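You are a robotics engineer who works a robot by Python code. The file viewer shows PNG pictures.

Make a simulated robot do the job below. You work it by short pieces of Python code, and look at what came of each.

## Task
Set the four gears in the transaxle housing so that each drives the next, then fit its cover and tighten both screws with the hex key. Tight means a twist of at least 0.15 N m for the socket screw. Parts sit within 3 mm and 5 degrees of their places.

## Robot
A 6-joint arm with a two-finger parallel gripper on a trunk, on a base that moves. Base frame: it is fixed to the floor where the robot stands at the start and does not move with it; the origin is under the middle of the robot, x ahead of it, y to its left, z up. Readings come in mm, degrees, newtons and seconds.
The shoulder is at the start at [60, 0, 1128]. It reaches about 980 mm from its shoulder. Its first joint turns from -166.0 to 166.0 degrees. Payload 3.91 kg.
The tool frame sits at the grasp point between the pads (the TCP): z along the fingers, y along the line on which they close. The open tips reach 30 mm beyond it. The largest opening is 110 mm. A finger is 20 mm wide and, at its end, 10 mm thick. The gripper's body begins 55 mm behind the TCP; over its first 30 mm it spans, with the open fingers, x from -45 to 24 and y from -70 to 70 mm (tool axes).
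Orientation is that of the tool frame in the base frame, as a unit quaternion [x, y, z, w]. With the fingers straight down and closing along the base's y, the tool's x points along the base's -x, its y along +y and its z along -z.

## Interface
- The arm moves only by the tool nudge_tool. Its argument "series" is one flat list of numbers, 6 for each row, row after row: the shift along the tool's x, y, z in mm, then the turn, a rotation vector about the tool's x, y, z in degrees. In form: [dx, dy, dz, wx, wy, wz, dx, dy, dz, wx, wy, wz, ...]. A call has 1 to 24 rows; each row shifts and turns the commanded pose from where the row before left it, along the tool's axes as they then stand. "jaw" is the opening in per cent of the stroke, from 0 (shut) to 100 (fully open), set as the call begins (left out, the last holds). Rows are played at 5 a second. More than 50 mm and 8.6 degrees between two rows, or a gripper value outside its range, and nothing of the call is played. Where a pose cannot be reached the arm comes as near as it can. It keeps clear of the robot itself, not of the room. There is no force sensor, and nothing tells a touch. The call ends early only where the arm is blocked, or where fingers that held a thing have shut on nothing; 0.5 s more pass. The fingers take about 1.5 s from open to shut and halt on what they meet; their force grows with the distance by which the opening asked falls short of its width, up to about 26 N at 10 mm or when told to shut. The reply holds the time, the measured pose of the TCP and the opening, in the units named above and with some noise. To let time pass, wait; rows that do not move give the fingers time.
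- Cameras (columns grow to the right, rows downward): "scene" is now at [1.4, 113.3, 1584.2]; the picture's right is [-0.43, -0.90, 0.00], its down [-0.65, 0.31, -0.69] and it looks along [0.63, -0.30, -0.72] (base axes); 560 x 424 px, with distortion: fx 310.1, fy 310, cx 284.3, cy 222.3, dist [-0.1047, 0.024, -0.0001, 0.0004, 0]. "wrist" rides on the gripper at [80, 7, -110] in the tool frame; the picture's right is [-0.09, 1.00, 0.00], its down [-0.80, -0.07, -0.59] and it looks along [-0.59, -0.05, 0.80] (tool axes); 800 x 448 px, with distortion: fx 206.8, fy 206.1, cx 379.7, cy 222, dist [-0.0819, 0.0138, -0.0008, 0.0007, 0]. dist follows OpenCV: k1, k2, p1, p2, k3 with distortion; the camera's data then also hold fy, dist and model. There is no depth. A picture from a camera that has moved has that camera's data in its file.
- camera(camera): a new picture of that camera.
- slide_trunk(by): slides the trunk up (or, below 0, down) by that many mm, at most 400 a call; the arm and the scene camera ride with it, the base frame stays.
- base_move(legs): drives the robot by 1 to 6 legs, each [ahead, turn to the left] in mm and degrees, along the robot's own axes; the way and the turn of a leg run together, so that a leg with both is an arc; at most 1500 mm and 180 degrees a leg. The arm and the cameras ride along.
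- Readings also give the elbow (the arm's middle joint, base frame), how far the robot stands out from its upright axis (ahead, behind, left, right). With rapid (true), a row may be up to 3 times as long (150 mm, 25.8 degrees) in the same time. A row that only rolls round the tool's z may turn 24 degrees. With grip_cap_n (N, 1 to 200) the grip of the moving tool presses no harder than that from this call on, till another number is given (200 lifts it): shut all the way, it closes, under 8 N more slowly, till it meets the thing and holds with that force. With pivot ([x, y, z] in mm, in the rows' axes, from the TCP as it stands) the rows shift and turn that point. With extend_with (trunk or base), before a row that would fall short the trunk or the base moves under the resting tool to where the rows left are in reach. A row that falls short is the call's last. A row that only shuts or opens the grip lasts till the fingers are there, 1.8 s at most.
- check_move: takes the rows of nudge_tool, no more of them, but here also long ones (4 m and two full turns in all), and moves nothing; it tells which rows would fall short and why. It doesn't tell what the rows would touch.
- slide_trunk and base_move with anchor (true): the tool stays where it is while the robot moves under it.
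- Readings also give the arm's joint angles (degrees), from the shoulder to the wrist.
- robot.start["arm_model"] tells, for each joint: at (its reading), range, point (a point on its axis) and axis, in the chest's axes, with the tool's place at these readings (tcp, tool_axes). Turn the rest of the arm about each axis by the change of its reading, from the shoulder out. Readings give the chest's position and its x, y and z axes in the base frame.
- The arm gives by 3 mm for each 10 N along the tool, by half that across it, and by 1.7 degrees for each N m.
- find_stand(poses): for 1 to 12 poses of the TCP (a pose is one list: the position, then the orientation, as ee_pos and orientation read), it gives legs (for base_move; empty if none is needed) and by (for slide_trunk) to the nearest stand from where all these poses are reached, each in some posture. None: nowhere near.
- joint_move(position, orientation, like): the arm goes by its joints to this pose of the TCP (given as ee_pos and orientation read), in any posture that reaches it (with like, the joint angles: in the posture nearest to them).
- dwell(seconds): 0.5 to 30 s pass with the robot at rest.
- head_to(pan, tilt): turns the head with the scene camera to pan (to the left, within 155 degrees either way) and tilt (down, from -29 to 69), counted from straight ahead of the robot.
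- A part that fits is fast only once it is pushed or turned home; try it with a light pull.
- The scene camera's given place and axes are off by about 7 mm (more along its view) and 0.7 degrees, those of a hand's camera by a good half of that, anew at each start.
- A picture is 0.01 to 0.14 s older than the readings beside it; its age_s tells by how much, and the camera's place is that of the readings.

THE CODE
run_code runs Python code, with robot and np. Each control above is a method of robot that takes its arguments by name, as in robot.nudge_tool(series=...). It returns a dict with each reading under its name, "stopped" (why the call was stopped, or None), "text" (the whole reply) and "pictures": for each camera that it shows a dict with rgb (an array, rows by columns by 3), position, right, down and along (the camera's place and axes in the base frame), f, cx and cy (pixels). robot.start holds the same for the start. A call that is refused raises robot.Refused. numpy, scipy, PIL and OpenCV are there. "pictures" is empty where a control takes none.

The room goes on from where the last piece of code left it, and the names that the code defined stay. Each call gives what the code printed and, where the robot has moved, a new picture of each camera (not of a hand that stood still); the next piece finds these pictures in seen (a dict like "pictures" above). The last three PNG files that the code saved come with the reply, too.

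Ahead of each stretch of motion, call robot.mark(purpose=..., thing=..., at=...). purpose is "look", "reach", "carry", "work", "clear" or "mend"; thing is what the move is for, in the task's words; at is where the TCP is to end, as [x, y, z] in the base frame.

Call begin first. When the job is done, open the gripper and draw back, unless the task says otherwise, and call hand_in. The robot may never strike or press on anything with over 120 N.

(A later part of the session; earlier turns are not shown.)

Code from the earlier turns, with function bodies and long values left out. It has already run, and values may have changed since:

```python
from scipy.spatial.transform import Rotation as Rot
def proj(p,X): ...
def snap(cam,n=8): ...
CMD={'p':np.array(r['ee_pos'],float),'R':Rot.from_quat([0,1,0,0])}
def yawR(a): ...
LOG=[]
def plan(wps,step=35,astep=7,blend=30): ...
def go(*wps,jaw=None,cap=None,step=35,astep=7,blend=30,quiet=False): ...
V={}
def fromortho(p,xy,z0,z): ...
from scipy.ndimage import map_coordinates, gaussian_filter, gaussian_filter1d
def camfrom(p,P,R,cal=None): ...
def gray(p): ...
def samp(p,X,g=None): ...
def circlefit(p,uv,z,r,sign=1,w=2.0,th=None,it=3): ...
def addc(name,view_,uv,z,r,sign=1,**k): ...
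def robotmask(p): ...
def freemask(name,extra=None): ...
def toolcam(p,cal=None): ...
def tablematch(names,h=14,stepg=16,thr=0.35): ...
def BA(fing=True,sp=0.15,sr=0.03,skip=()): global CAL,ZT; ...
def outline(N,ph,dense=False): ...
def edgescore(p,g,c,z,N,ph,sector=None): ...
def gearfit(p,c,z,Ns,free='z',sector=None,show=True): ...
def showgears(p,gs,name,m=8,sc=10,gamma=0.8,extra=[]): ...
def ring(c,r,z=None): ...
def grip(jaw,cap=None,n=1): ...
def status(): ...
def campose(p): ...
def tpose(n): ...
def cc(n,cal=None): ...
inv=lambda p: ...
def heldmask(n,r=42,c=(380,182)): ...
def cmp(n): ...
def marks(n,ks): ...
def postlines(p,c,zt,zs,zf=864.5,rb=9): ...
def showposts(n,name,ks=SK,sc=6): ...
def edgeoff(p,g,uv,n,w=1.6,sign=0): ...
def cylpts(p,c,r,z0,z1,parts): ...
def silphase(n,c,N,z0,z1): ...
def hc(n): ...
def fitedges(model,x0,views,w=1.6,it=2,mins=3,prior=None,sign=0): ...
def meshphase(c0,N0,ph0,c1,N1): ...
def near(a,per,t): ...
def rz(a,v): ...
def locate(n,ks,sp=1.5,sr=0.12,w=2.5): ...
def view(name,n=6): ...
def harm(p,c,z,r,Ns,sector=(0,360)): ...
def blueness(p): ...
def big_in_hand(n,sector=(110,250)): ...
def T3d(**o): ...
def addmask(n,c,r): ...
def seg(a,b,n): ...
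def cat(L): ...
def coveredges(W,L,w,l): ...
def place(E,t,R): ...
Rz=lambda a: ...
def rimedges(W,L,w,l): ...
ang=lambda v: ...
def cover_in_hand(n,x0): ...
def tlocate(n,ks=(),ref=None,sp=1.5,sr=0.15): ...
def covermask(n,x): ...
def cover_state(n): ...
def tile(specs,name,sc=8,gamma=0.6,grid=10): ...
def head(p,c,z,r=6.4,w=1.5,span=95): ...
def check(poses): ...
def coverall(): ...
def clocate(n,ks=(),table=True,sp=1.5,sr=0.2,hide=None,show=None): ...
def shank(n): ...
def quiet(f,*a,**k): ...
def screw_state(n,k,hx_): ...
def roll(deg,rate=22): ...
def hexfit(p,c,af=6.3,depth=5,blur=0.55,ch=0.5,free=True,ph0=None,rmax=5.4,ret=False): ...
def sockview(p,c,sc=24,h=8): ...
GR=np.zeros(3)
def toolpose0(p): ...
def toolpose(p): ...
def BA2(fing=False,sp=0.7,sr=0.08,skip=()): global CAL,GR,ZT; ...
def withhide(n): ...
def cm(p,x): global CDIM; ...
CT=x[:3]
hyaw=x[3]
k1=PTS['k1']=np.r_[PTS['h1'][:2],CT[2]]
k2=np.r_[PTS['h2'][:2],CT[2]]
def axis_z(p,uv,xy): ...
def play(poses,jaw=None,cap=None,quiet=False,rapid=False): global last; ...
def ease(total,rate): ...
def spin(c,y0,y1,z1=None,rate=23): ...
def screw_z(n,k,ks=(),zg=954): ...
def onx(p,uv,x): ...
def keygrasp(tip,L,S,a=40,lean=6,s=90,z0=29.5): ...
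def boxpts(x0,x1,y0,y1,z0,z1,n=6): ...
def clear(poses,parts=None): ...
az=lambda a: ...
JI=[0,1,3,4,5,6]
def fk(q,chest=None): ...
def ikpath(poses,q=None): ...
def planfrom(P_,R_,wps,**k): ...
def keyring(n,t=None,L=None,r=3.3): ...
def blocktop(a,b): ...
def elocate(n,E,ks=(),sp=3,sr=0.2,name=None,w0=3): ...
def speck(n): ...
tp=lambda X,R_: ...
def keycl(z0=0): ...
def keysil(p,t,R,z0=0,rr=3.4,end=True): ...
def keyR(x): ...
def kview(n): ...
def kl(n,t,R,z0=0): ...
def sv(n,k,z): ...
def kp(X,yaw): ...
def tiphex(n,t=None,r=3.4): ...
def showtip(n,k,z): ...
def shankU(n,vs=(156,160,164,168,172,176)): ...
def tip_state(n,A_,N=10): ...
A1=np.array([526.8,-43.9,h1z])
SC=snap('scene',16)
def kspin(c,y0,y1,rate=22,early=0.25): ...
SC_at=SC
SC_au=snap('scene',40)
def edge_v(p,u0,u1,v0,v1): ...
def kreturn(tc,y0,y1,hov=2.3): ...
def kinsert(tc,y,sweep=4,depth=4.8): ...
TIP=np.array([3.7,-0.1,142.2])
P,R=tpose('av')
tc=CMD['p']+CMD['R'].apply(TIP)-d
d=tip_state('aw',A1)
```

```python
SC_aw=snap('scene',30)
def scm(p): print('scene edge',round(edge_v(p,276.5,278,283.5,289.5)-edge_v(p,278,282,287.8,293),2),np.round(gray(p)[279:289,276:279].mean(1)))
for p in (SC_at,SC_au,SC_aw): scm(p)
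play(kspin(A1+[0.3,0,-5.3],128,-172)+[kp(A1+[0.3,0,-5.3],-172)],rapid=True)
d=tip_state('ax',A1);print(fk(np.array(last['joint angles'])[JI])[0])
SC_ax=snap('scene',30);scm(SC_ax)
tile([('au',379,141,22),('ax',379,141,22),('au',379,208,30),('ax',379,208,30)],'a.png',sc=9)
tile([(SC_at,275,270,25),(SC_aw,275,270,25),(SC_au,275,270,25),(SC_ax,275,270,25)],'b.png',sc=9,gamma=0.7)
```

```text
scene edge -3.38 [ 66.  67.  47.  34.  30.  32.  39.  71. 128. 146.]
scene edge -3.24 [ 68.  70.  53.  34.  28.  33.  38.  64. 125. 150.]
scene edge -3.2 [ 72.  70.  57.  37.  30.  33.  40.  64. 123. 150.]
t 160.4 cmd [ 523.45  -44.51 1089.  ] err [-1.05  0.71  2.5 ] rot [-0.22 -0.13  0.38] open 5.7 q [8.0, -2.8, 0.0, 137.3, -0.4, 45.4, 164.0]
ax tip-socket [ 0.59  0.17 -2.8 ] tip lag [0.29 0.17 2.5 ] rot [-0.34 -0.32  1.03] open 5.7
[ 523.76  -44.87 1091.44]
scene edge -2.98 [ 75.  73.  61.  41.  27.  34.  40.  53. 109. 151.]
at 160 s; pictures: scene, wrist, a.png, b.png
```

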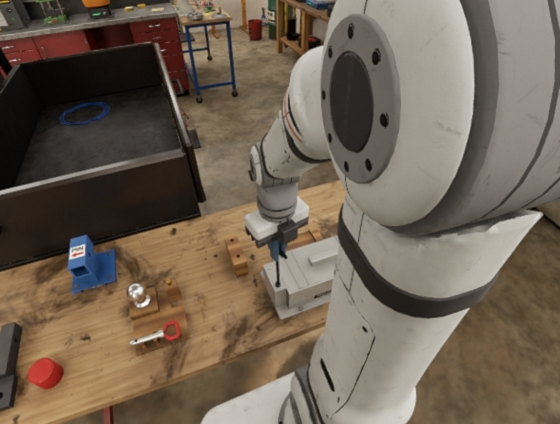

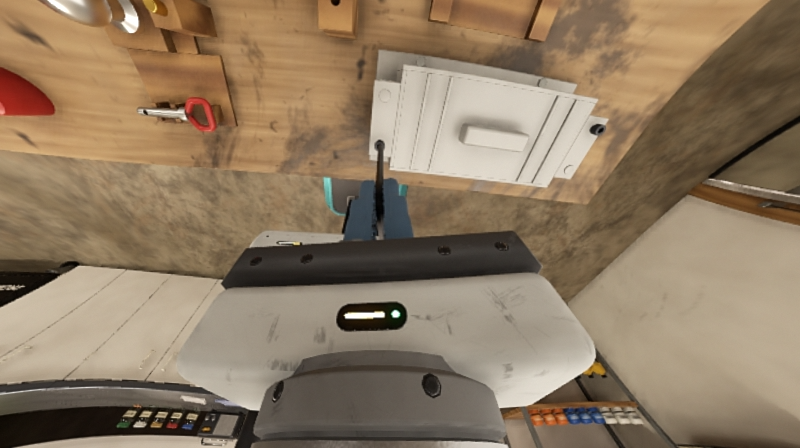

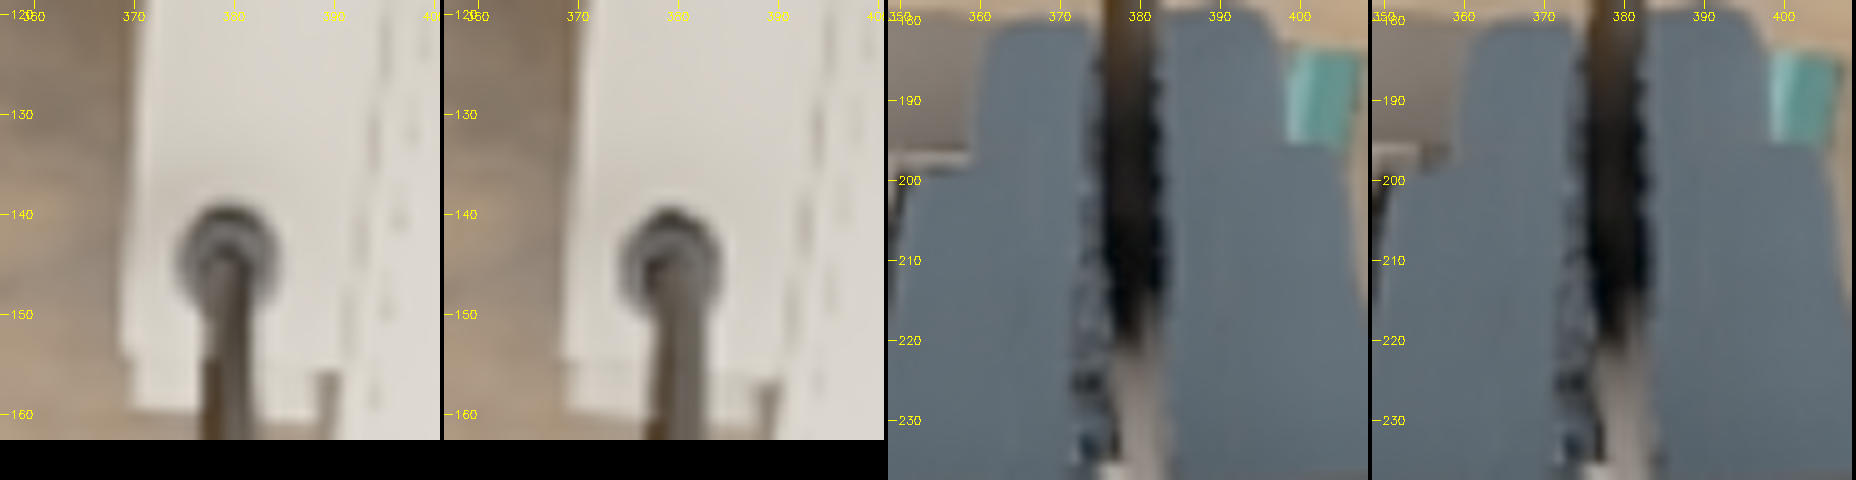

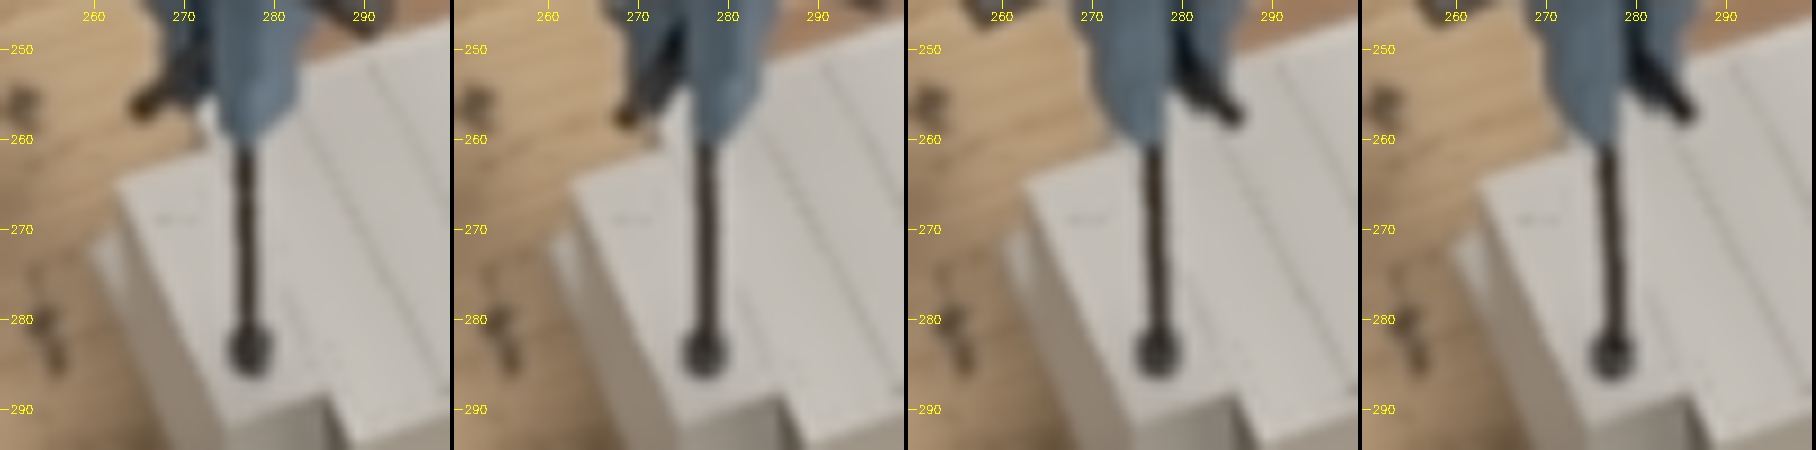

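```python
def gapfit(n,k,z):
    quiet(elocate,n,place(coverall(),CT,Rz(hyaw)),sr=0.1);p=cc(n)
    def model(p,x):
        c=np.r_[x[:2],0];a=cylpts(p,c,x[3],x[2]-8,x[2]-0.35,'tsb');b=cylpts(p,c,4.55,CT[2],CT[2],'b');keep=np.r_[0:13,13:16,23:26,26:40]
        X=np.vstack([a[0][keep],b[0][3:10],b[0][3:10]]);return X,np.vstack([a[1][keep],b[1][3:10],b[1][3:10]]),(X-c)*[1,1,0]
    x,e,n_=fitedges(model,np.r_[k[:2],z,6.45],{n:p},w=1.8,it=4,sign=1,prior=[0.6,0.6,3,0.1]);print(n,x,e,n_,'gap',x[2]-8-CT[2])
    u=proj(p,np.r_[x[:2],x[2]-6])[0];return (n,u[0],u[1],22,[proj(p,ring(x,x[3],x[2])),proj(p,ring(x,x[3],x[2]-8)),proj(p,ring(x,4.55,CT[2]))])
tile([gapfit('ag',k1,953),gapfit('ai',k2,953.6),gapfit('af',k1,953),gapfit('aj',k1,953)],'a.png',sc=9)
gapfit('ah',k2,953.6);gapfit('ak',k1,953);gapfit('ad',k1,953);
```

```text
ag [526.3  -44.16 952.65   6.36] 0.1887220525237885 43 gap 3.02547883982038
ai [ 572.73 -314.96  952.68    6.38] 0.09583111267602148 40 gap 3.0585561939757326
af [526.32 -43.8  952.57   6.24] 0.06897738285058237 47 gap 2.945128751490188
aj [526.59 -44.16 952.64   6.3 ] 0.11837984304712408 51 gap 3.015520297111948
ah [ 572.79 -314.94  952.66    6.38] 0.09716726740713405 41 gap 3.0328249744917457
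ak [526.2  -45.19 952.12   6.31] 0.11367006305938003 47 gap 2.4993327216868693
ad [526.26 -43.69 952.38   6.22] 0.10401483243168412 48 gap 2.752161209932183
at 160 s; pictures: a.png
```

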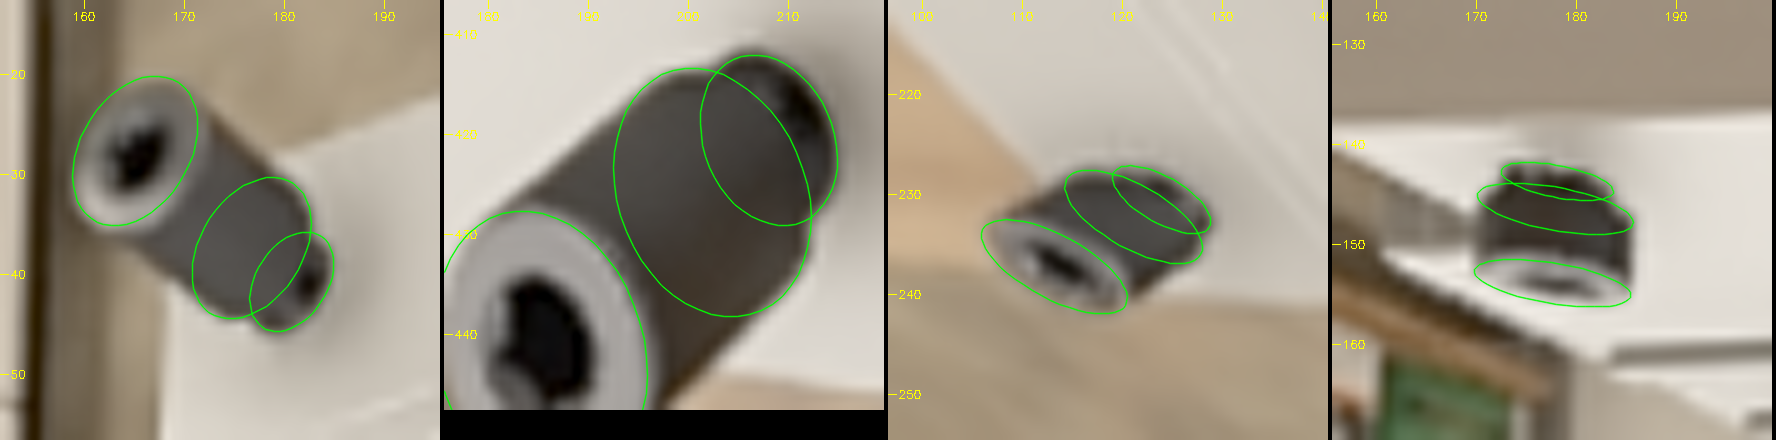

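```python
A1[2]=950.65
play(kreturn(A1+[0.4,-0.5,0],-172,136,hov=3),rapid=True)
d=tip_state('ay',A1)
tc=CMD['p']+CMD['R'].apply(TIP)-d*[0.7,0.7,1]
play(kinsert(tc,132,depth=4.3))
d=tip_state('az',A1);print(fk(np.array(last['joint angles'])[JI])[0])
tile([showtip('ay',A1,A1[2]),('ay',379,141,22),showtip('az',A1,A1[2]),('az',379,141,22)],'a.png',sc=9)
```

```text
t 164.5 cmd [ 524.47  -41.9  1095.85] err [-0.87  1.2   1.55] rot [-0.17  0.19  0.31] open 5.7 q [7.6, -3.1, 0.0, 136.8, -0.2, 46.4, -143.6]
ay tip-socket [ 0.07 -0.24  2.72] tip lag [-0.33  0.26 -0.28] rot [-0.07  0.21  0.15] open 5.7
t 166.0 cmd [ 524.79  -41.38 1088.83] err [-1.69  0.98  2.27] rot [-0.1   0.05  0.15] open 5.7 q [7.6, -2.6, 0.0, 137.1, -0.2, 45.4, -135.5]
az tip-socket [ 0.13 -0.76 -1.36] tip lag [-0.22 -0.43  2.66] rot [-0.1  -0.05  0.4 ] open 5.7
[ 525.51  -42.39 1091.37]
at 166 s; pictures: scene, wrist, a.png
```

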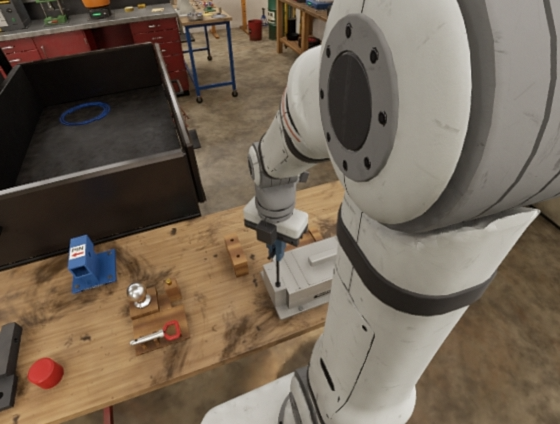

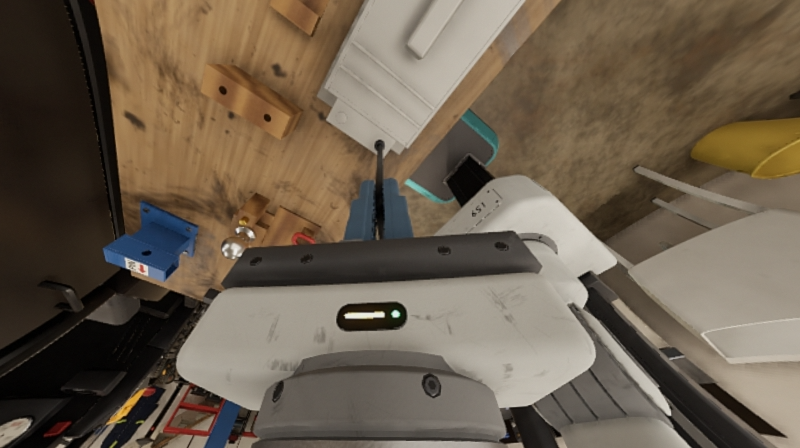

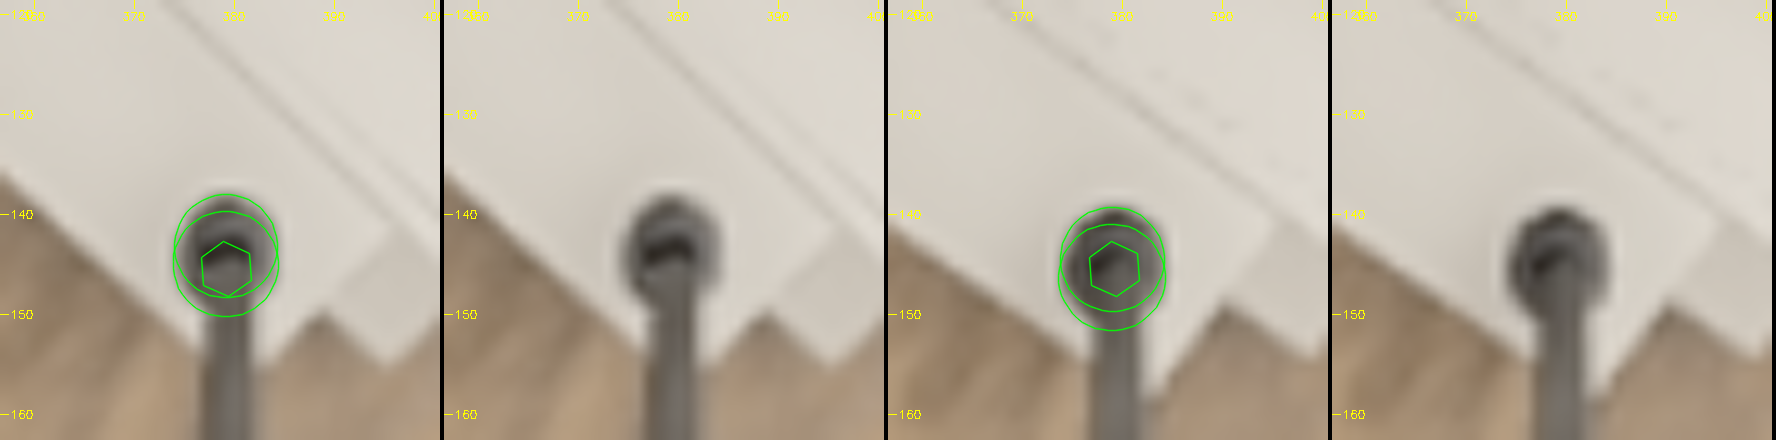

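```python
import inspect
from PIL import Image
p=snap('wrist',8); Image.fromarray(np.clip(p['rgb'],0,255).astype(np.uint8)).resize((1600,896),Image.LANCZOS).save('w.png')
im=Image.fromarray(np.clip(p['rgb'],0,255).astype(np.uint8)).crop((339,110,419,190)).resize((960,960),Image.BICUBIC); im.save('wz.png')
s=snap('scene',8); Image.fromarray(np.clip(s['rgb'],0,255).astype(np.uint8)).resize((1400,1060),Image.LANCZOS).save('s.png')
```

```text
at 166 s; pictures: w.png, wz.png, s.png
```

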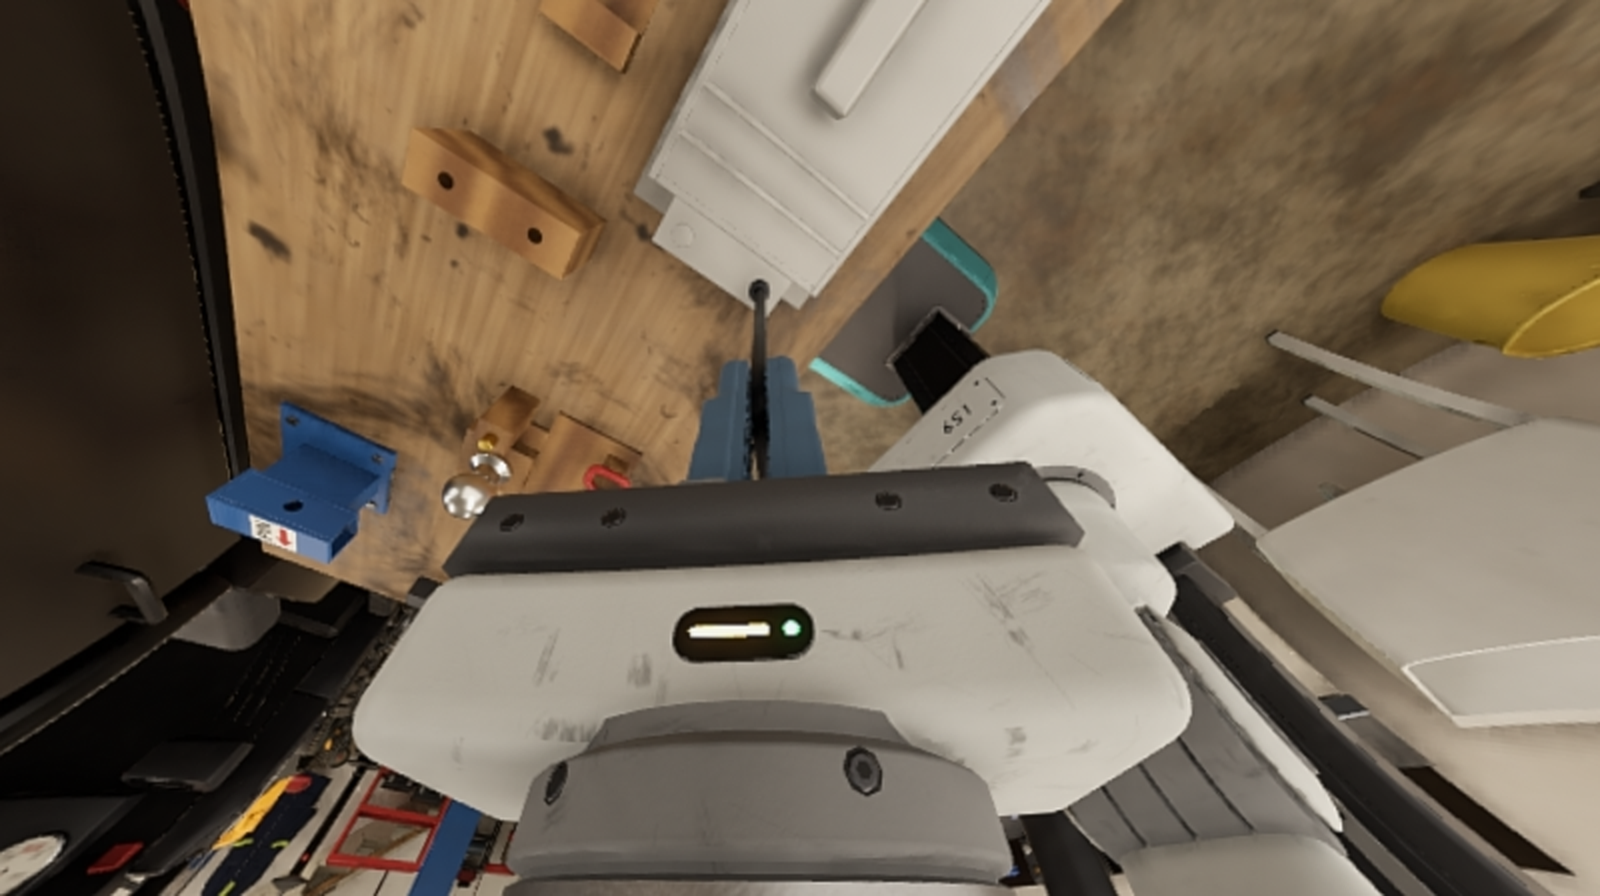

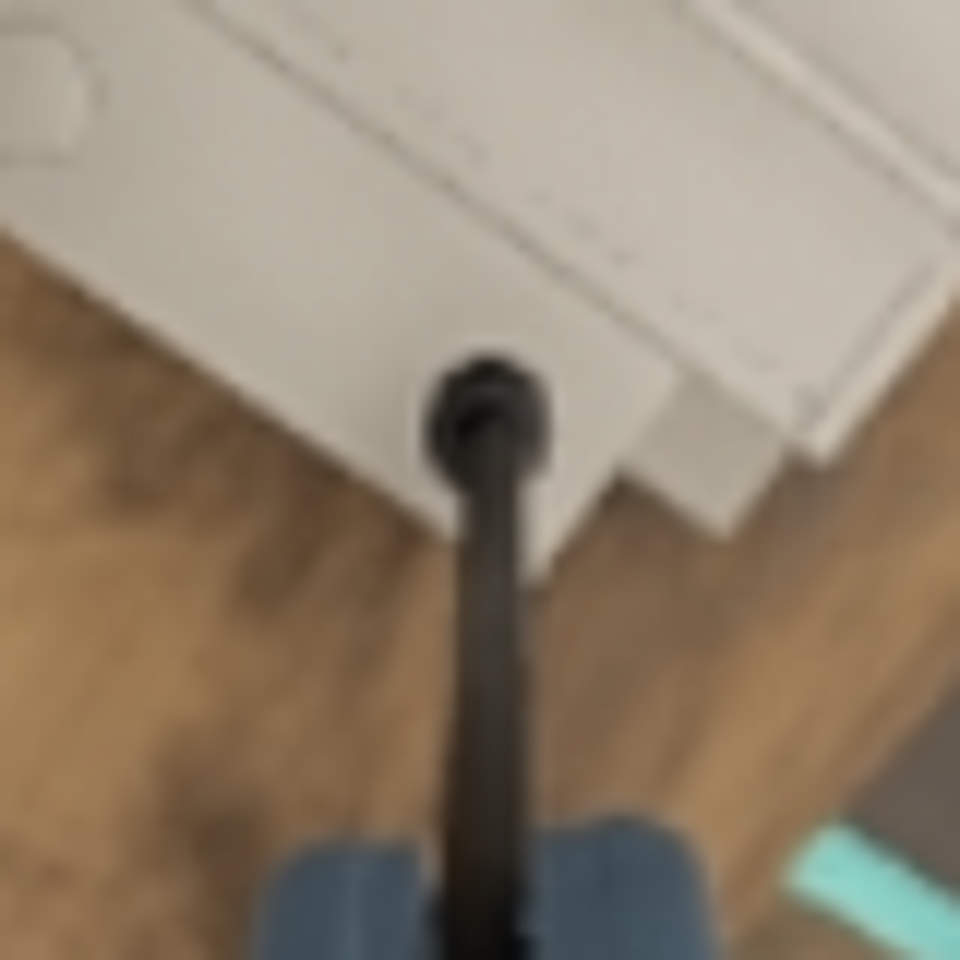

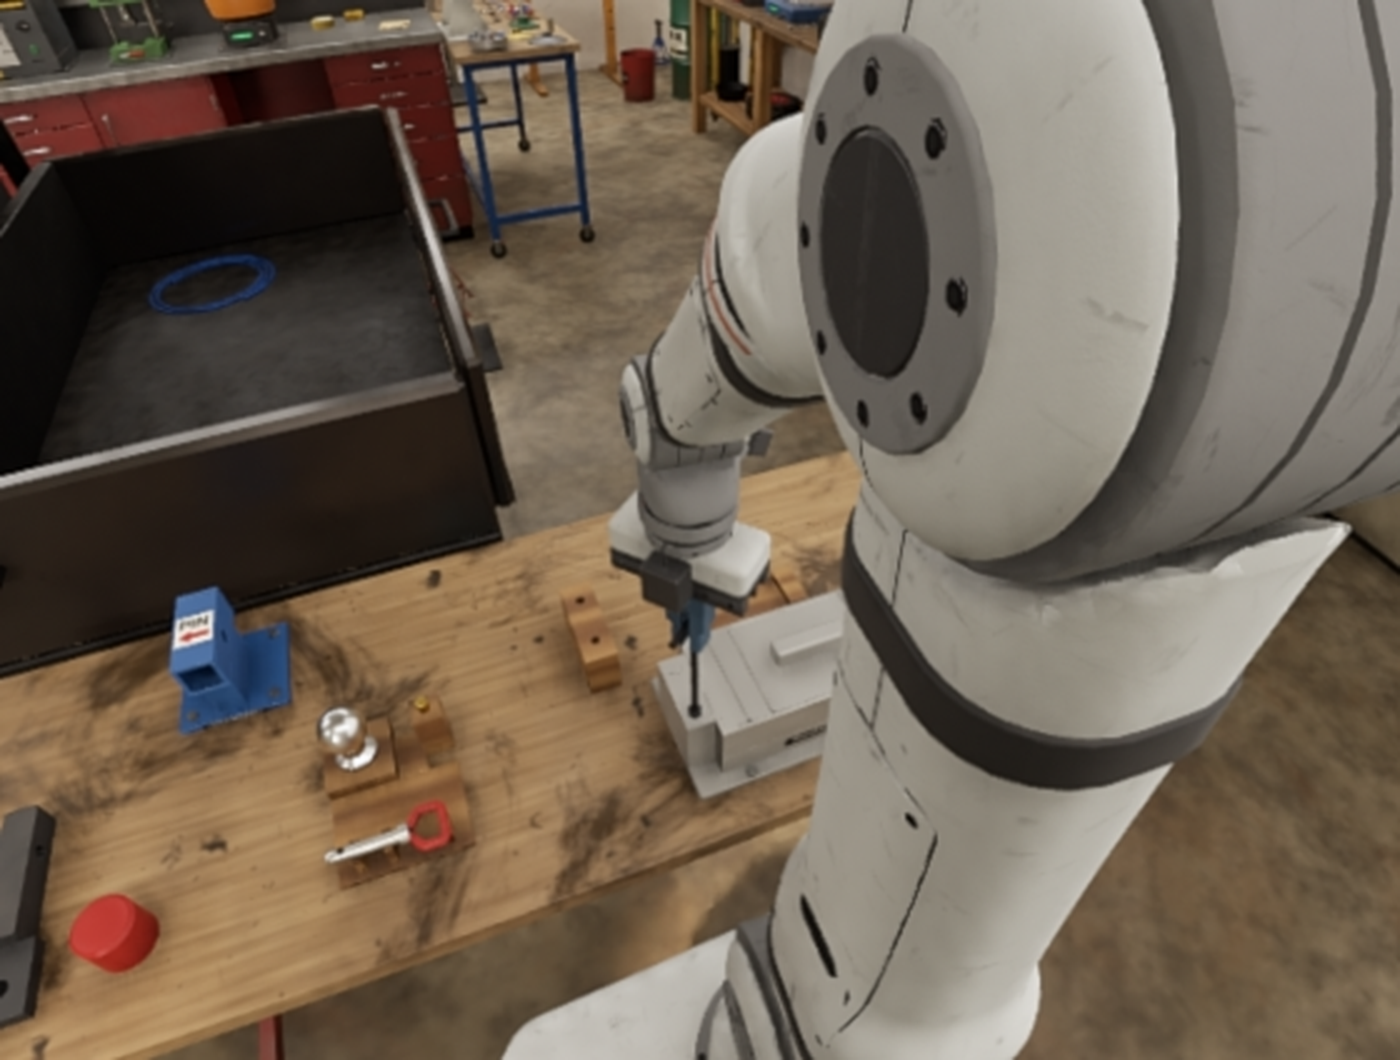

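```python
robot.mark(purpose='work',thing='first socket screw, tightened with the hex key',at=[float(x) for x in kp(A1+[0.3,0,-4.6],-62)[0]])
print(CMD['p']+CMD['R'].apply(TIP)-A1)
play(kspin(A1+[0.3,0,-4.6],128,-62),rapid=True)
d=tip_state('ba',A1)
scm(snap('scene',10))
tile([showtip('az',A1[:2],950.65),showtip('ba',A1[:2],950.0),('ba',379,141,22)],'t.png',sc=10)
```

```text
[ 0.35 -0.33 -4.02]
t 168.6 cmd [ 528.93  -47.12 1088.25] err [-0.83  0.62  2.85] rot [-0.35  0.08  0.15] open 5.7 q [8.1, -1.9, 0.0, 136.4, -0.5, 45.4, 54.2]
ba tip-socket [ 0.21  0.5  -1.56] tip lag [-0.09  0.5   3.04] rot [-0.   -0.12  0.64] open 5.7
scene edge -2.84 [ 67.  71.  63.  43.  29.  33.  39.  50. 101. 149.]
at 169 s; pictures: scene, wrist, t.png
```

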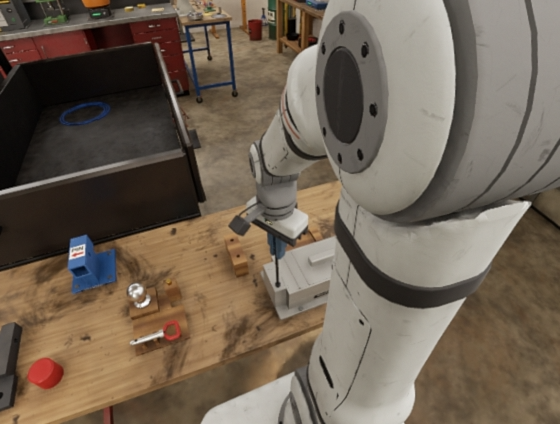

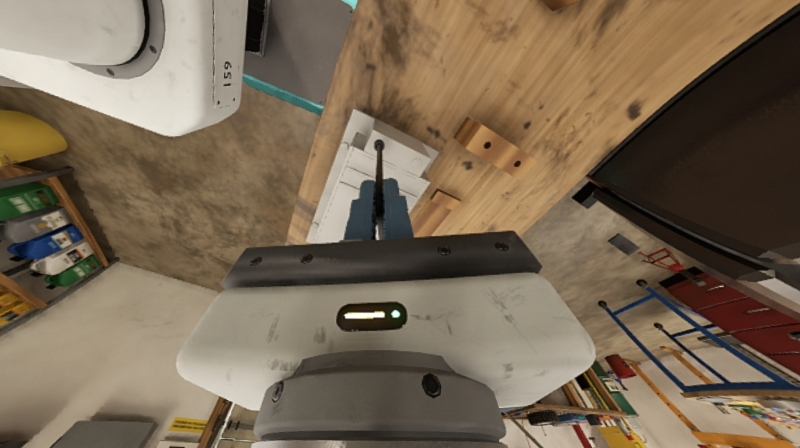

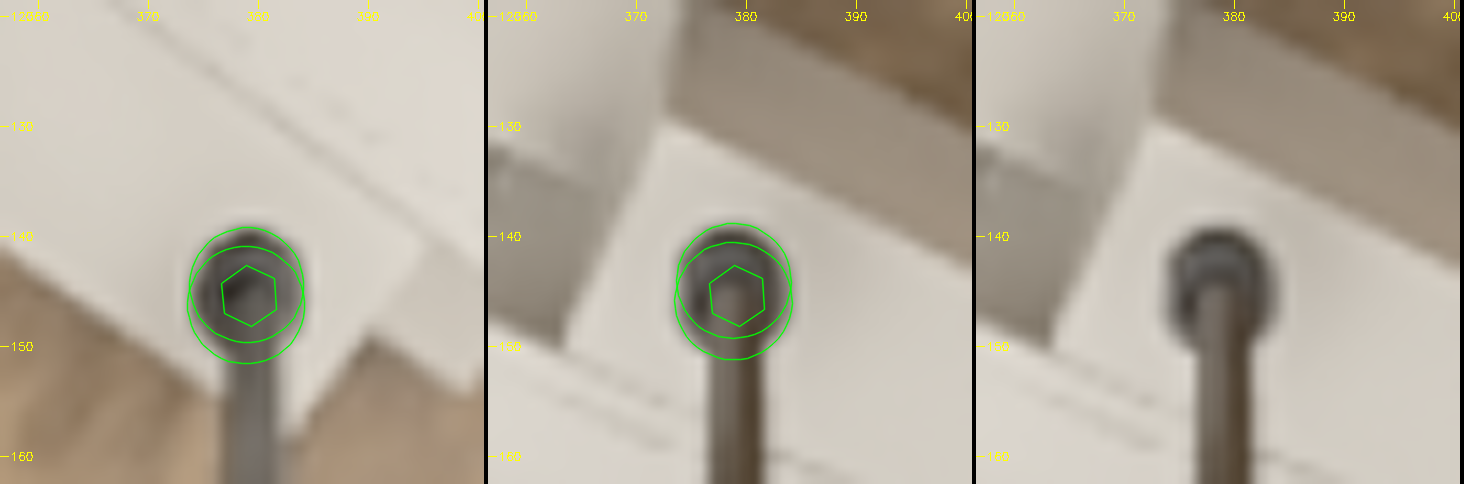

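```python
def ksteps(c,y0,yend,st=14,thr=6.25):
    y=y0;c0=CMD['p']+CMD['R'].apply(TIP)
    while y>yend+1:
        y=max(yend,y-st); f=min(1,(y0-y)/60)
        play([kp(c0+(np.array(c)-c0)*f,y)],quiet=True,rapid=True)
        e=np.array(last['ee_pos'])-CMD['p'];dR=np.degrees((Rot.from_quat(last['orientation'])*CMD['R'].inv()).as_rotvec())
        print(y,'t',last['clock'],'err',e,'rot',dR,'open',last['opening'],'q7',last['joint angles'][6])
        if last['opening']>thr: break
    return y
y=ksteps(A1+[0.3,-0.2,-5.2],-62,-172,st=16)
d=tip_state('bb',A1)
scm(snap('scene',10))
tile([('ba',379,170,50),('bb',379,170,50),('bb',379,141,22)],'t.png',sc=10)
```

```text
-78 t 169.1 err [0.03 1.55 2.61] rot [-0.38 -0.28  0.25] open 5.7 q7 69.6
-94 t 169.8 err [-1.34  1.5   2.97] rot [-0.32  0.01  0.11] open 5.7 q7 85.8
-110 t 170.4 err [0.57 1.17 3.33] rot [-0.44 -0.17  0.37] open 5.7 q7 101.4
-126 t 170.9 err [0.99 1.05 3.35] rot [-0.1   0.2   0.16] open 5.7 q7 117.6
-142 t 171.6 err [-0.95  2.26 -0.75] rot [-0.25  0.03  0.28] open 5.7 q7 133.6
-158 t 172.2 err [-1.41  1.98  0.65] rot [-0.13  0.09  0.6 ] open 5.8 q7 149.1
-172 t 172.8 err [-0.75  0.51  0.25] rot [ 0.35 -0.09  0.38] open 7.5 q7 163.1
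bb tip-socket [-0.32  1.75 -5.56] tip lag [-0.62  1.95 -0.36] rot [ 0.19 -0.15  0.67] open 7.5
scene edge -2.82 [ 66.  66.  59.  41.  29.  28.  36.  39.  86. 148.]
at 173 s; pictures: scene, wrist, t.png
```

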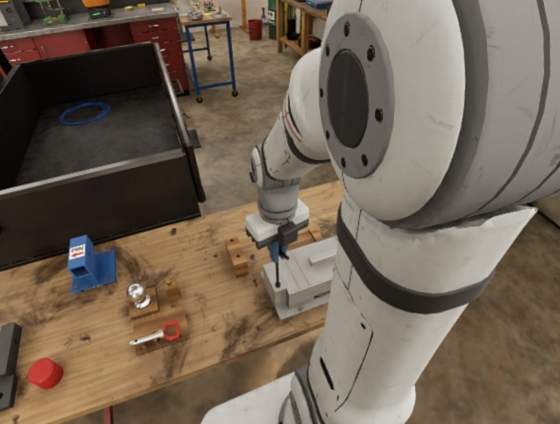

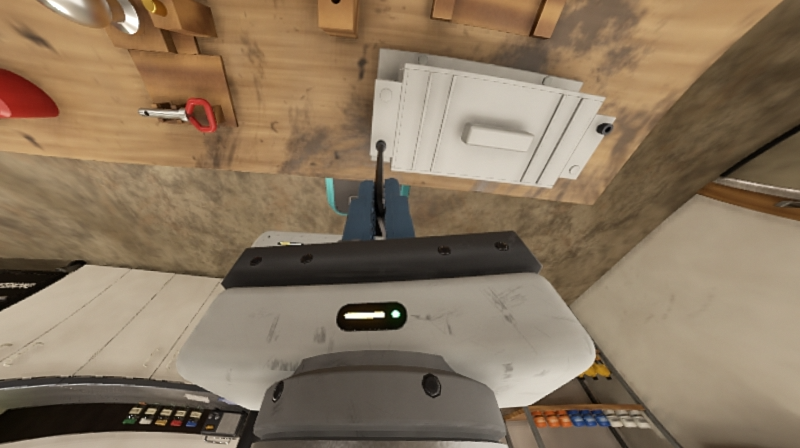

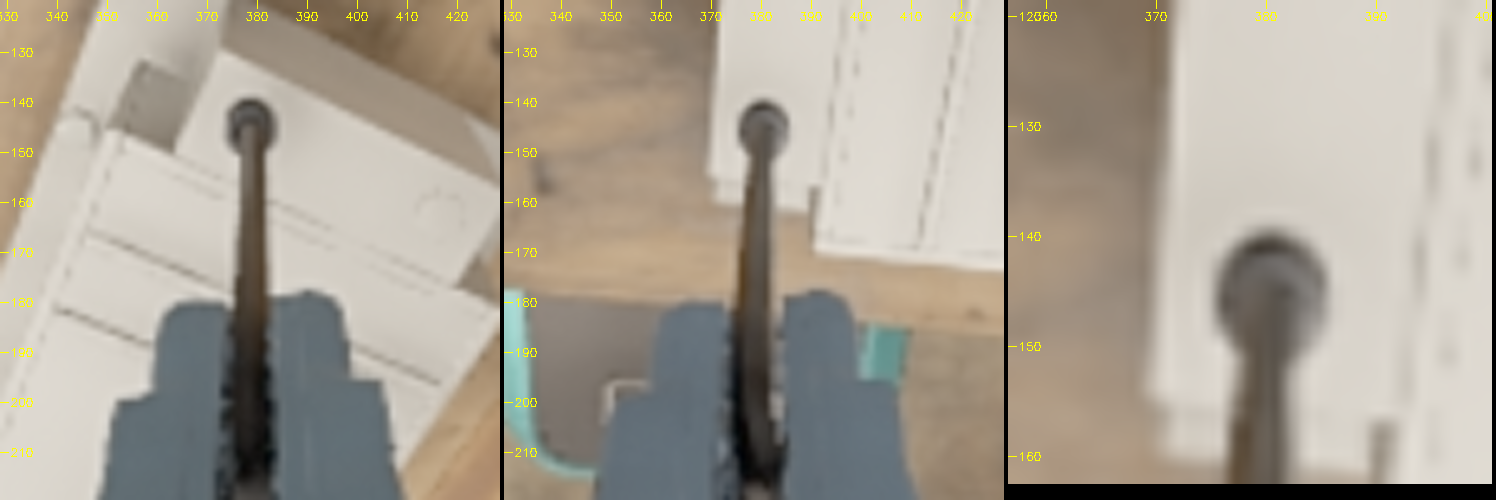

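```python
r=robot.camera(camera='wrist'); print({k:v for k,v in r.items() if k not in ('pictures','text')})
for n in ['az','ba','bb']:
    P,R=toolpose(V[n]); print(n,P,np.degrees((R*yawR({'az':128,'ba':-62,'bb':-172}[n]).inv()).as_rotvec()))
tile([('ba',379,215,30),('bb',379,215,30)],'t.png',sc=14)
p=cc('bb'); uv=proj(p,np.array([[573.5,-315.3,952.65]]))[0]; print(uv)
tile([('bb',uv[0],uv[1],20,[proj(p,ring([573.5,-315.3],6.5,952.65)),proj(p,ring([573.5,-315.3],6.5,944.65))]),showtip('bb',A1[:2],949.6)],'t2.png',sc=12)
```

```text
{'stopped': None, 'taken': ''}
az [ 524.12  -40.49 1091.88] [-0.05  0.01  0.14]
ba [ 528.3   -46.84 1090.67] [-0.27  0.    0.1 ]
bb [ 522.7   -43.96 1087.45] [ 0.32 -0.15  0.41]
[607.71 129.14]
at 173 s; pictures: t.png, t2.png
```

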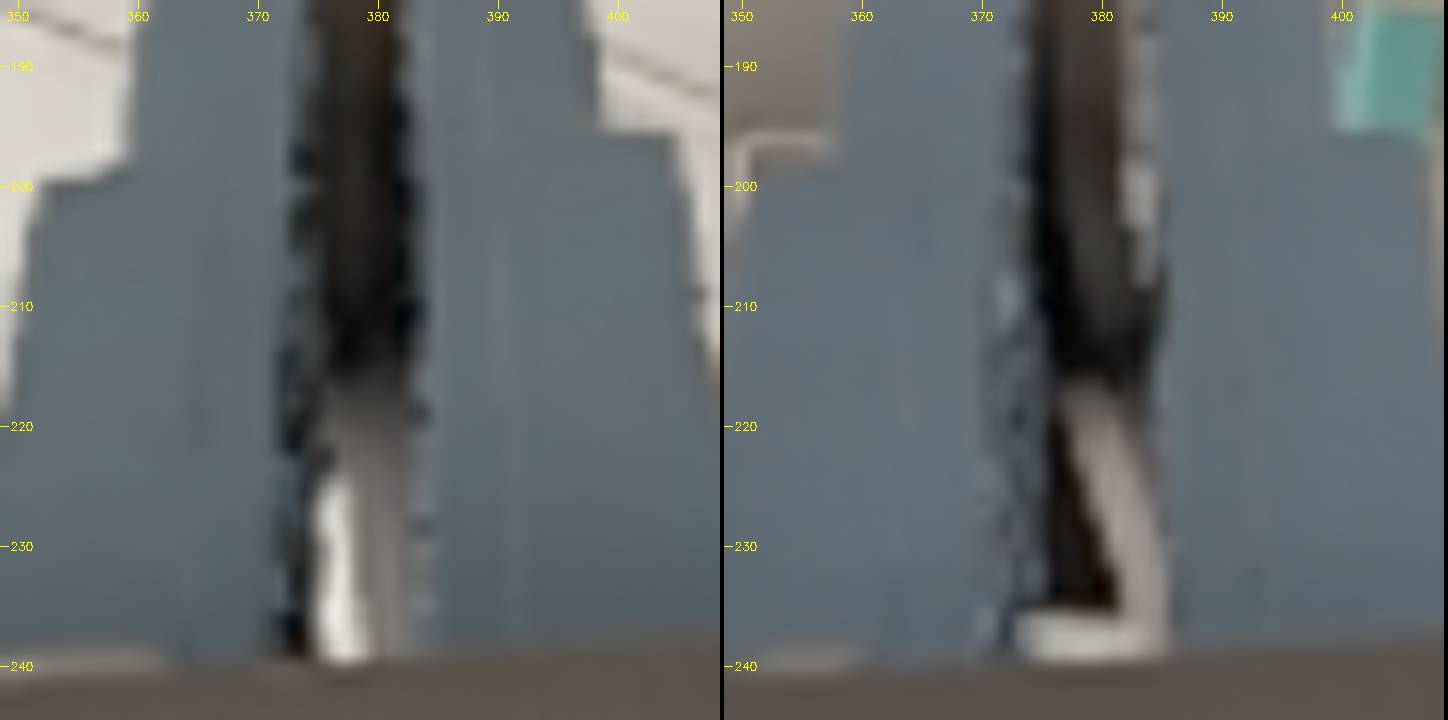

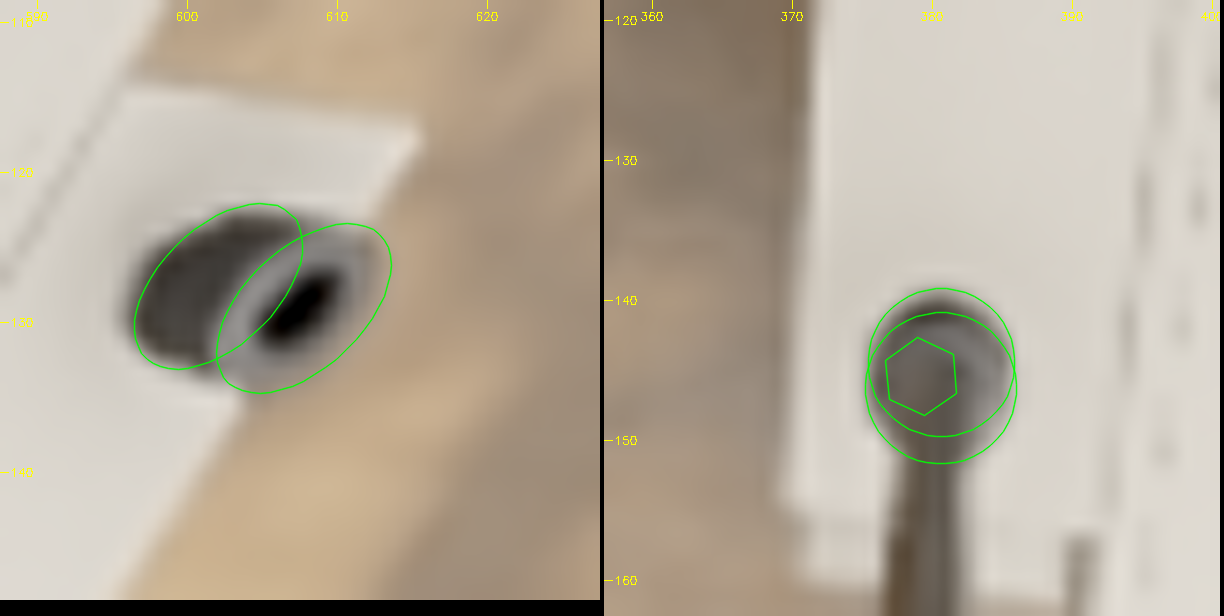

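```python
print(JI, GR)
for P,R,l in LOG[-22:]:
    dR=np.degrees((Rot.from_quat(l['orientation'])*R.inv()).as_rotvec())
    print(l['clock'],P,np.array(l['ee_pos'])-P,dR,l['opening'],l['joint angles'])
```

```text
[0, 1, 3, 4, 5, 6] [ 0.06 -0.    0.  ]
133.9 [721.92  27.81 972.57] [-0.62  1.19 -0.47] [-0.07 -0.07  0.24] 5.5 [-21.1, 40.9, 0.0, 108.9, -59.4, 61.1, 145.8]
134.6 [721.92  27.81 972.57] [-0.52  1.19 -0.67] [-0.07 -0.07  0.24] 26.6 [-21.1, 41.0, 0.0, 108.8, -59.4, 61.1, 145.8]
138.2 [ 736.3    12.9  1042.01] [-0.5   0.4   0.69] [-0.23 -0.03 -0.02] 26.6 [-1.5, 27.4, 0.0, 104.4, -0.2, 48.2, -14.3]
139.5 [738.13  12.99 998.97] [-1.63  0.21  0.23] [ 0.   -0.    0.03] 26.6 [-2.0, 32.6, 0.0, 103.5, -1.9, 47.1, -14.6]
140.5 [738.13  12.99 998.97] [-1.63  0.01  0.23] [ 0.   -0.    0.03] 5.7 [-2.0, 32.6, 0.0, 103.5, -1.9, 47.1, -14.6]
145.1 [ 538.91  -40.27 1102.3 ] [-1.31 -0.23  0.4 ] [-0.15 -0.05 -0.  ] 5.7 [7.0, -2.0, 0.0, 134.3, -0.2, 47.6, -132.9]
146.3 [ 525.    -40.49 1097.62] [ 0.6  -0.71 -0.62] [-0.15 -0.05 -0.16] 5.7 [7.6, -3.3, 0.0, 136.7, -0.2, 46.5, -133.4]
147.7 [ 524.6   -38.83 1090.97] [-2.   -1.17  2.23] [-0.12 -0.2   0.33] 5.7 [7.2, -3.1, 0.0, 137.2, 0.0, 45.7, -124.6]
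151.1 [ 522.46  -44.34 1088.6 ] [-1.16 -0.96  3.7 ] [-0.32 -0.37  0.15] 5.7 [8.0, -3.2, 0.0, 137.5, -0.4, 45.2, 164.1]
155.3 [ 523.62  -40.48 1096.6 ] [-0.12  0.78 -1.4 ] [-0.06  0.15 -0.05] 5.7 [7.3, -3.2, 0.0, 136.9, -0.1, 46.5, -143.1]
156.8 [ 524.61  -41.87 1090.25] [-1.61 -0.03  2.25] [-0.1   0.05  0.41] 5.7 [7.7, -2.7, 0.0, 137.0, -0.1, 45.8, -135.9]
160.4 [ 523.45  -44.51 1089.  ] [-1.05  0.71  2.5 ] [-0.22 -0.13  0.38] 5.7 [8.0, -2.8, 0.0, 137.3, -0.4, 45.4, 164.0]
164.5 [ 524.47  -41.9  1095.85] [-0.87  1.2   1.55] [-0.17  0.19  0.31] 5.7 [7.6, -3.1, 0.0, 136.8, -0.2, 46.4, -143.6]
166.0 [ 524.79  -41.38 1088.83] [-1.69  0.98  2.27] [-0.1   0.05  0.15] 5.7 [7.6, -2.6, 0.0, 137.1, -0.2, 45.4, -135.5]
168.6 [ 528.93  -47.12 1088.25] [-0.83  0.62  2.85] [-0.35  0.08  0.15] 5.7 [8.1, -1.9, 0.0, 136.4, -0.5, 45.4, 54.2]
169.1 [ 527.97  -47.55 1088.09] [0.03 1.55 2.61] [-0.38 -0.28  0.25] 5.7 [8.4, -2.2, 0.0, 136.8, -0.3, 45.1, 69.6]
169.8 [ 526.94  -47.7  1087.93] [-1.34  1.5   2.97] [-0.32  0.01  0.11] 5.7 [8.4, -2.1, 0.0, 136.8, -0.4, 45.2, 85.8]
170.4 [ 525.93  -47.57 1087.77] [0.57 1.17 3.33] [-0.44 -0.17  0.37] 5.7 [8.5, -2.3, 0.0, 137.0, -0.3, 45.2, 101.4]
170.9 [ 525.01  -47.15 1087.65] [0.99 1.05 3.35] [-0.1   0.2   0.16] 5.7 [8.4, -2.3, 0.0, 136.9, -0.3, 45.4, 117.6]
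171.6 [ 524.25  -46.46 1087.65] [-0.95  2.26 -0.75] [-0.25  0.03  0.28] 5.7 [8.3, -2.3, 0.0, 137.6, -0.3, 44.7, 133.6]
172.2 [ 523.71  -45.58 1087.65] [-1.41  1.98  0.65] [-0.13  0.09  0.6 ] 5.8 [8.3, -2.3, 0.0, 137.6, 0.0, 44.8, 149.1]
172.8 [ 523.45  -44.71 1087.65] [-0.75  0.51  0.25] [ 0.35 -0.09  0.38] 7.5 [8.3, -2.5, 0.0, 137.7, 0.3, 44.6, 163.1]
at 173 s; pictures: none, as the robot has not moved
```

```python
def jlag(k):
    for P,R,l in LOG[-k:]:
        q=np.array(l['joint angles'])[JI]
        qc=ikpath([(P,R)],q)[0]; qm=ikpath([(np.array(l['ee_pos']),Rot.from_quat(l['orientation']))],q)[0]
        print(l['clock'],'q-qc',q-qc,'qm-qc',qm-qc,l['opening'],l['chest position'])
jlag(20)
```

```text
138.2 q-qc [ 0.02  0.04 -0.02 -0.2  -0.02  0.18] qm-qc [-0.14 -0.12  0.08 -0.31  0.02  0.35] 26.6 [156.8, 0.6, 1128.5]
139.5 q-qc [ 0.04 -0.12  0.2  -0.1  -0.2  -0.08] qm-qc [-0.03 -0.2   0.32 -0.   -0.13  0.  ] 26.6 [156.9, 0.8, 1128.5]
140.5 q-qc [ 0.04 -0.12  0.2  -0.1  -0.2  -0.08] qm-qc [-0.01 -0.2   0.33 -0.01 -0.13 -0.02] 5.7 [156.7, 0.7, 1128.5]
145.1 q-qc [-0.   -0.08  0.06 -0.2  -0.08  0.1 ] qm-qc [-0.02 -0.25  0.19 -0.2  -0.01  0.16] 5.7 [156.7, 0.8, 1128.5]
146.3 q-qc [ 0.24  0.03  0.05 -0.2  -0.18 -0.04] qm-qc [ 0.02  0.13 -0.01 -0.2  -0.18  0.28] 5.7 [156.6, 0.6, 1128.5]
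147.7 q-qc [ 0.14 -0.41 -0.08 -0.    0.28 -0.54] qm-qc [ 0.2  -0.6   0.2  -0.13  0.2  -0.43] 5.7 [156.2, 0.6, 1128.6]
151.1 q-qc [-0.13 -0.58 -0.17 -0.4   0.25  0.23] qm-qc [ 0.03 -0.75  0.07 -0.37  0.28  0.08] 5.7 [156.8, 1.2, 1127.6]
155.3 q-qc [-0.09  0.21 -0.03 -0.1   0.02  0.29] qm-qc [-0.19  0.19  0.07 -0.11 -0.12  0.32] 5.7 [155.8, 0.1, 1127.1]
156.8 q-qc [ 0.08 -0.14 -0.28 -0.1   0.52 -0.28] qm-qc [-0.03 -0.45  0.03 -0.15  0.45 -0.28] 5.7 [155.6, 0.2, 1127.2]
160.4 q-qc [-0.13 -0.27 -0.19 -0.4   0.36  0.13] qm-qc [-0.24 -0.51  0.05 -0.28  0.3   0.06] 5.7 [155.6, 0.1, 1127.1]
164.5 q-qc [-0.03  0.09 -0.04 -0.2   0.05  0.03] qm-qc [-0.33 -0.22 -0.07 -0.26  0.46  0.2 ] 5.7 [155.8, 0.1, 1127.1]
166.0 q-qc [ 0.07 -0.22 -0.27 -0.2   0.39  0.03] qm-qc [-0.21 -0.48  0.06 -0.15  0.45  0.17] 5.7 [155.3, 0.2, 1127.3]
168.6 q-qc [-0.36 -0.24 -0.3  -0.5   0.44  0.66] qm-qc [-0.33 -0.42 -0.1  -0.51  0.56  0.53] 5.7 [155.8, 0.1, 1127.2]
169.1 q-qc [-0.17 -0.44 -0.04 -0.3   0.18  0.17] qm-qc [-0.5  -0.48  0.   -0.47  0.14  0.58] 5.7 [155.7, 0.3, 1127.1]
169.8 q-qc [-0.22 -0.22 -0.2  -0.4   0.32  0.42] qm-qc [-0.45 -0.56  0.01 -0.45  0.51  0.66] 5.7 [156.7, -0.2, 1127.5]
170.4 q-qc [-0.13 -0.3  -0.17 -0.3   0.37  0.03] qm-qc [-0.5  -0.43 -0.2  -0.58  0.4   0.54] 5.7 [157.1, 0.1, 1127.4]
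170.9 q-qc [-0.17 -0.18 -0.42 -0.3   0.6   0.17] qm-qc [-0.31 -0.17 -0.48 -0.19  0.84  0.28] 5.7 [157.2, -0.3, 1127.5]
171.6 q-qc [-0.17 -0.07  0.16 -0.3  -0.09  0.07] qm-qc [-0.56 -0.09  0.25 -0.36 -0.16  0.54] 5.7 [157.1, -0.4, 1127.6]
172.2 q-qc [-0.02  0.02  0.06 -0.    0.02 -0.58] qm-qc [-0.42 -0.27  0.16 -0.21  0.18 -0.03] 5.8 [156.8, -0.4, 1127.8]
172.8 q-qc [ 0.13 -0.13  0.1   0.3  -0.18 -0.73] qm-qc [ 0.17 -0.16  0.12  0.51  0.   -0.9 ] 7.5 [157.0, -0.5, 1127.7]
at 173 s; pictures: none, as the robot has not moved
```

```python
A1=np.array([526.8,-43.9,949.6]); A2=np.array([573.5,-315.3,952.65])
print(ikpath([kp(A2,124)]),ikpath([kp(A2,-200)]))
robot.mark(purpose='carry',thing='hex key, out of the first screw and over to the second',at=[float(x) for x in kp(A2+[0,0,3],123)[0]])
c0=CMD['p']+CMD['R'].apply(TIP)
play([kp(c0,-166),kp(c0+[0,0,0.3],-161)])
d=tip_state('bc',A1)
print('in tool',CMD['R'].inv().apply(d))
tile([('ba',379,185,55),('bc',379,185,55),showtip('bc',A1[:2],949.6)],'t.png',sc=10)
```

```text
[[ 41.39  17.47 110.49  -0.    52.04 194.61]] [[ 41.67  17.5  110.46  -0.    52.05 158.33]]
t 173.8 cmd [ 523.63  -45.4  1087.95] err [-0.13  0.2  -0.35] rot [-0.02  0.11  0.  ] open 5.9 q [8.3, -2.1, 0.0, 137.4, 0.0, 44.9, 152.8]
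bc tip-socket [ 0.35  0.84 -4.27] tip lag [ 0.05  1.04 -0.42] rot [-0.07 -0.11 -0.49] open 5.9
in tool [ 0.61 -0.68  4.27]
at 174 s; pictures: scene, wrist, t.png
```

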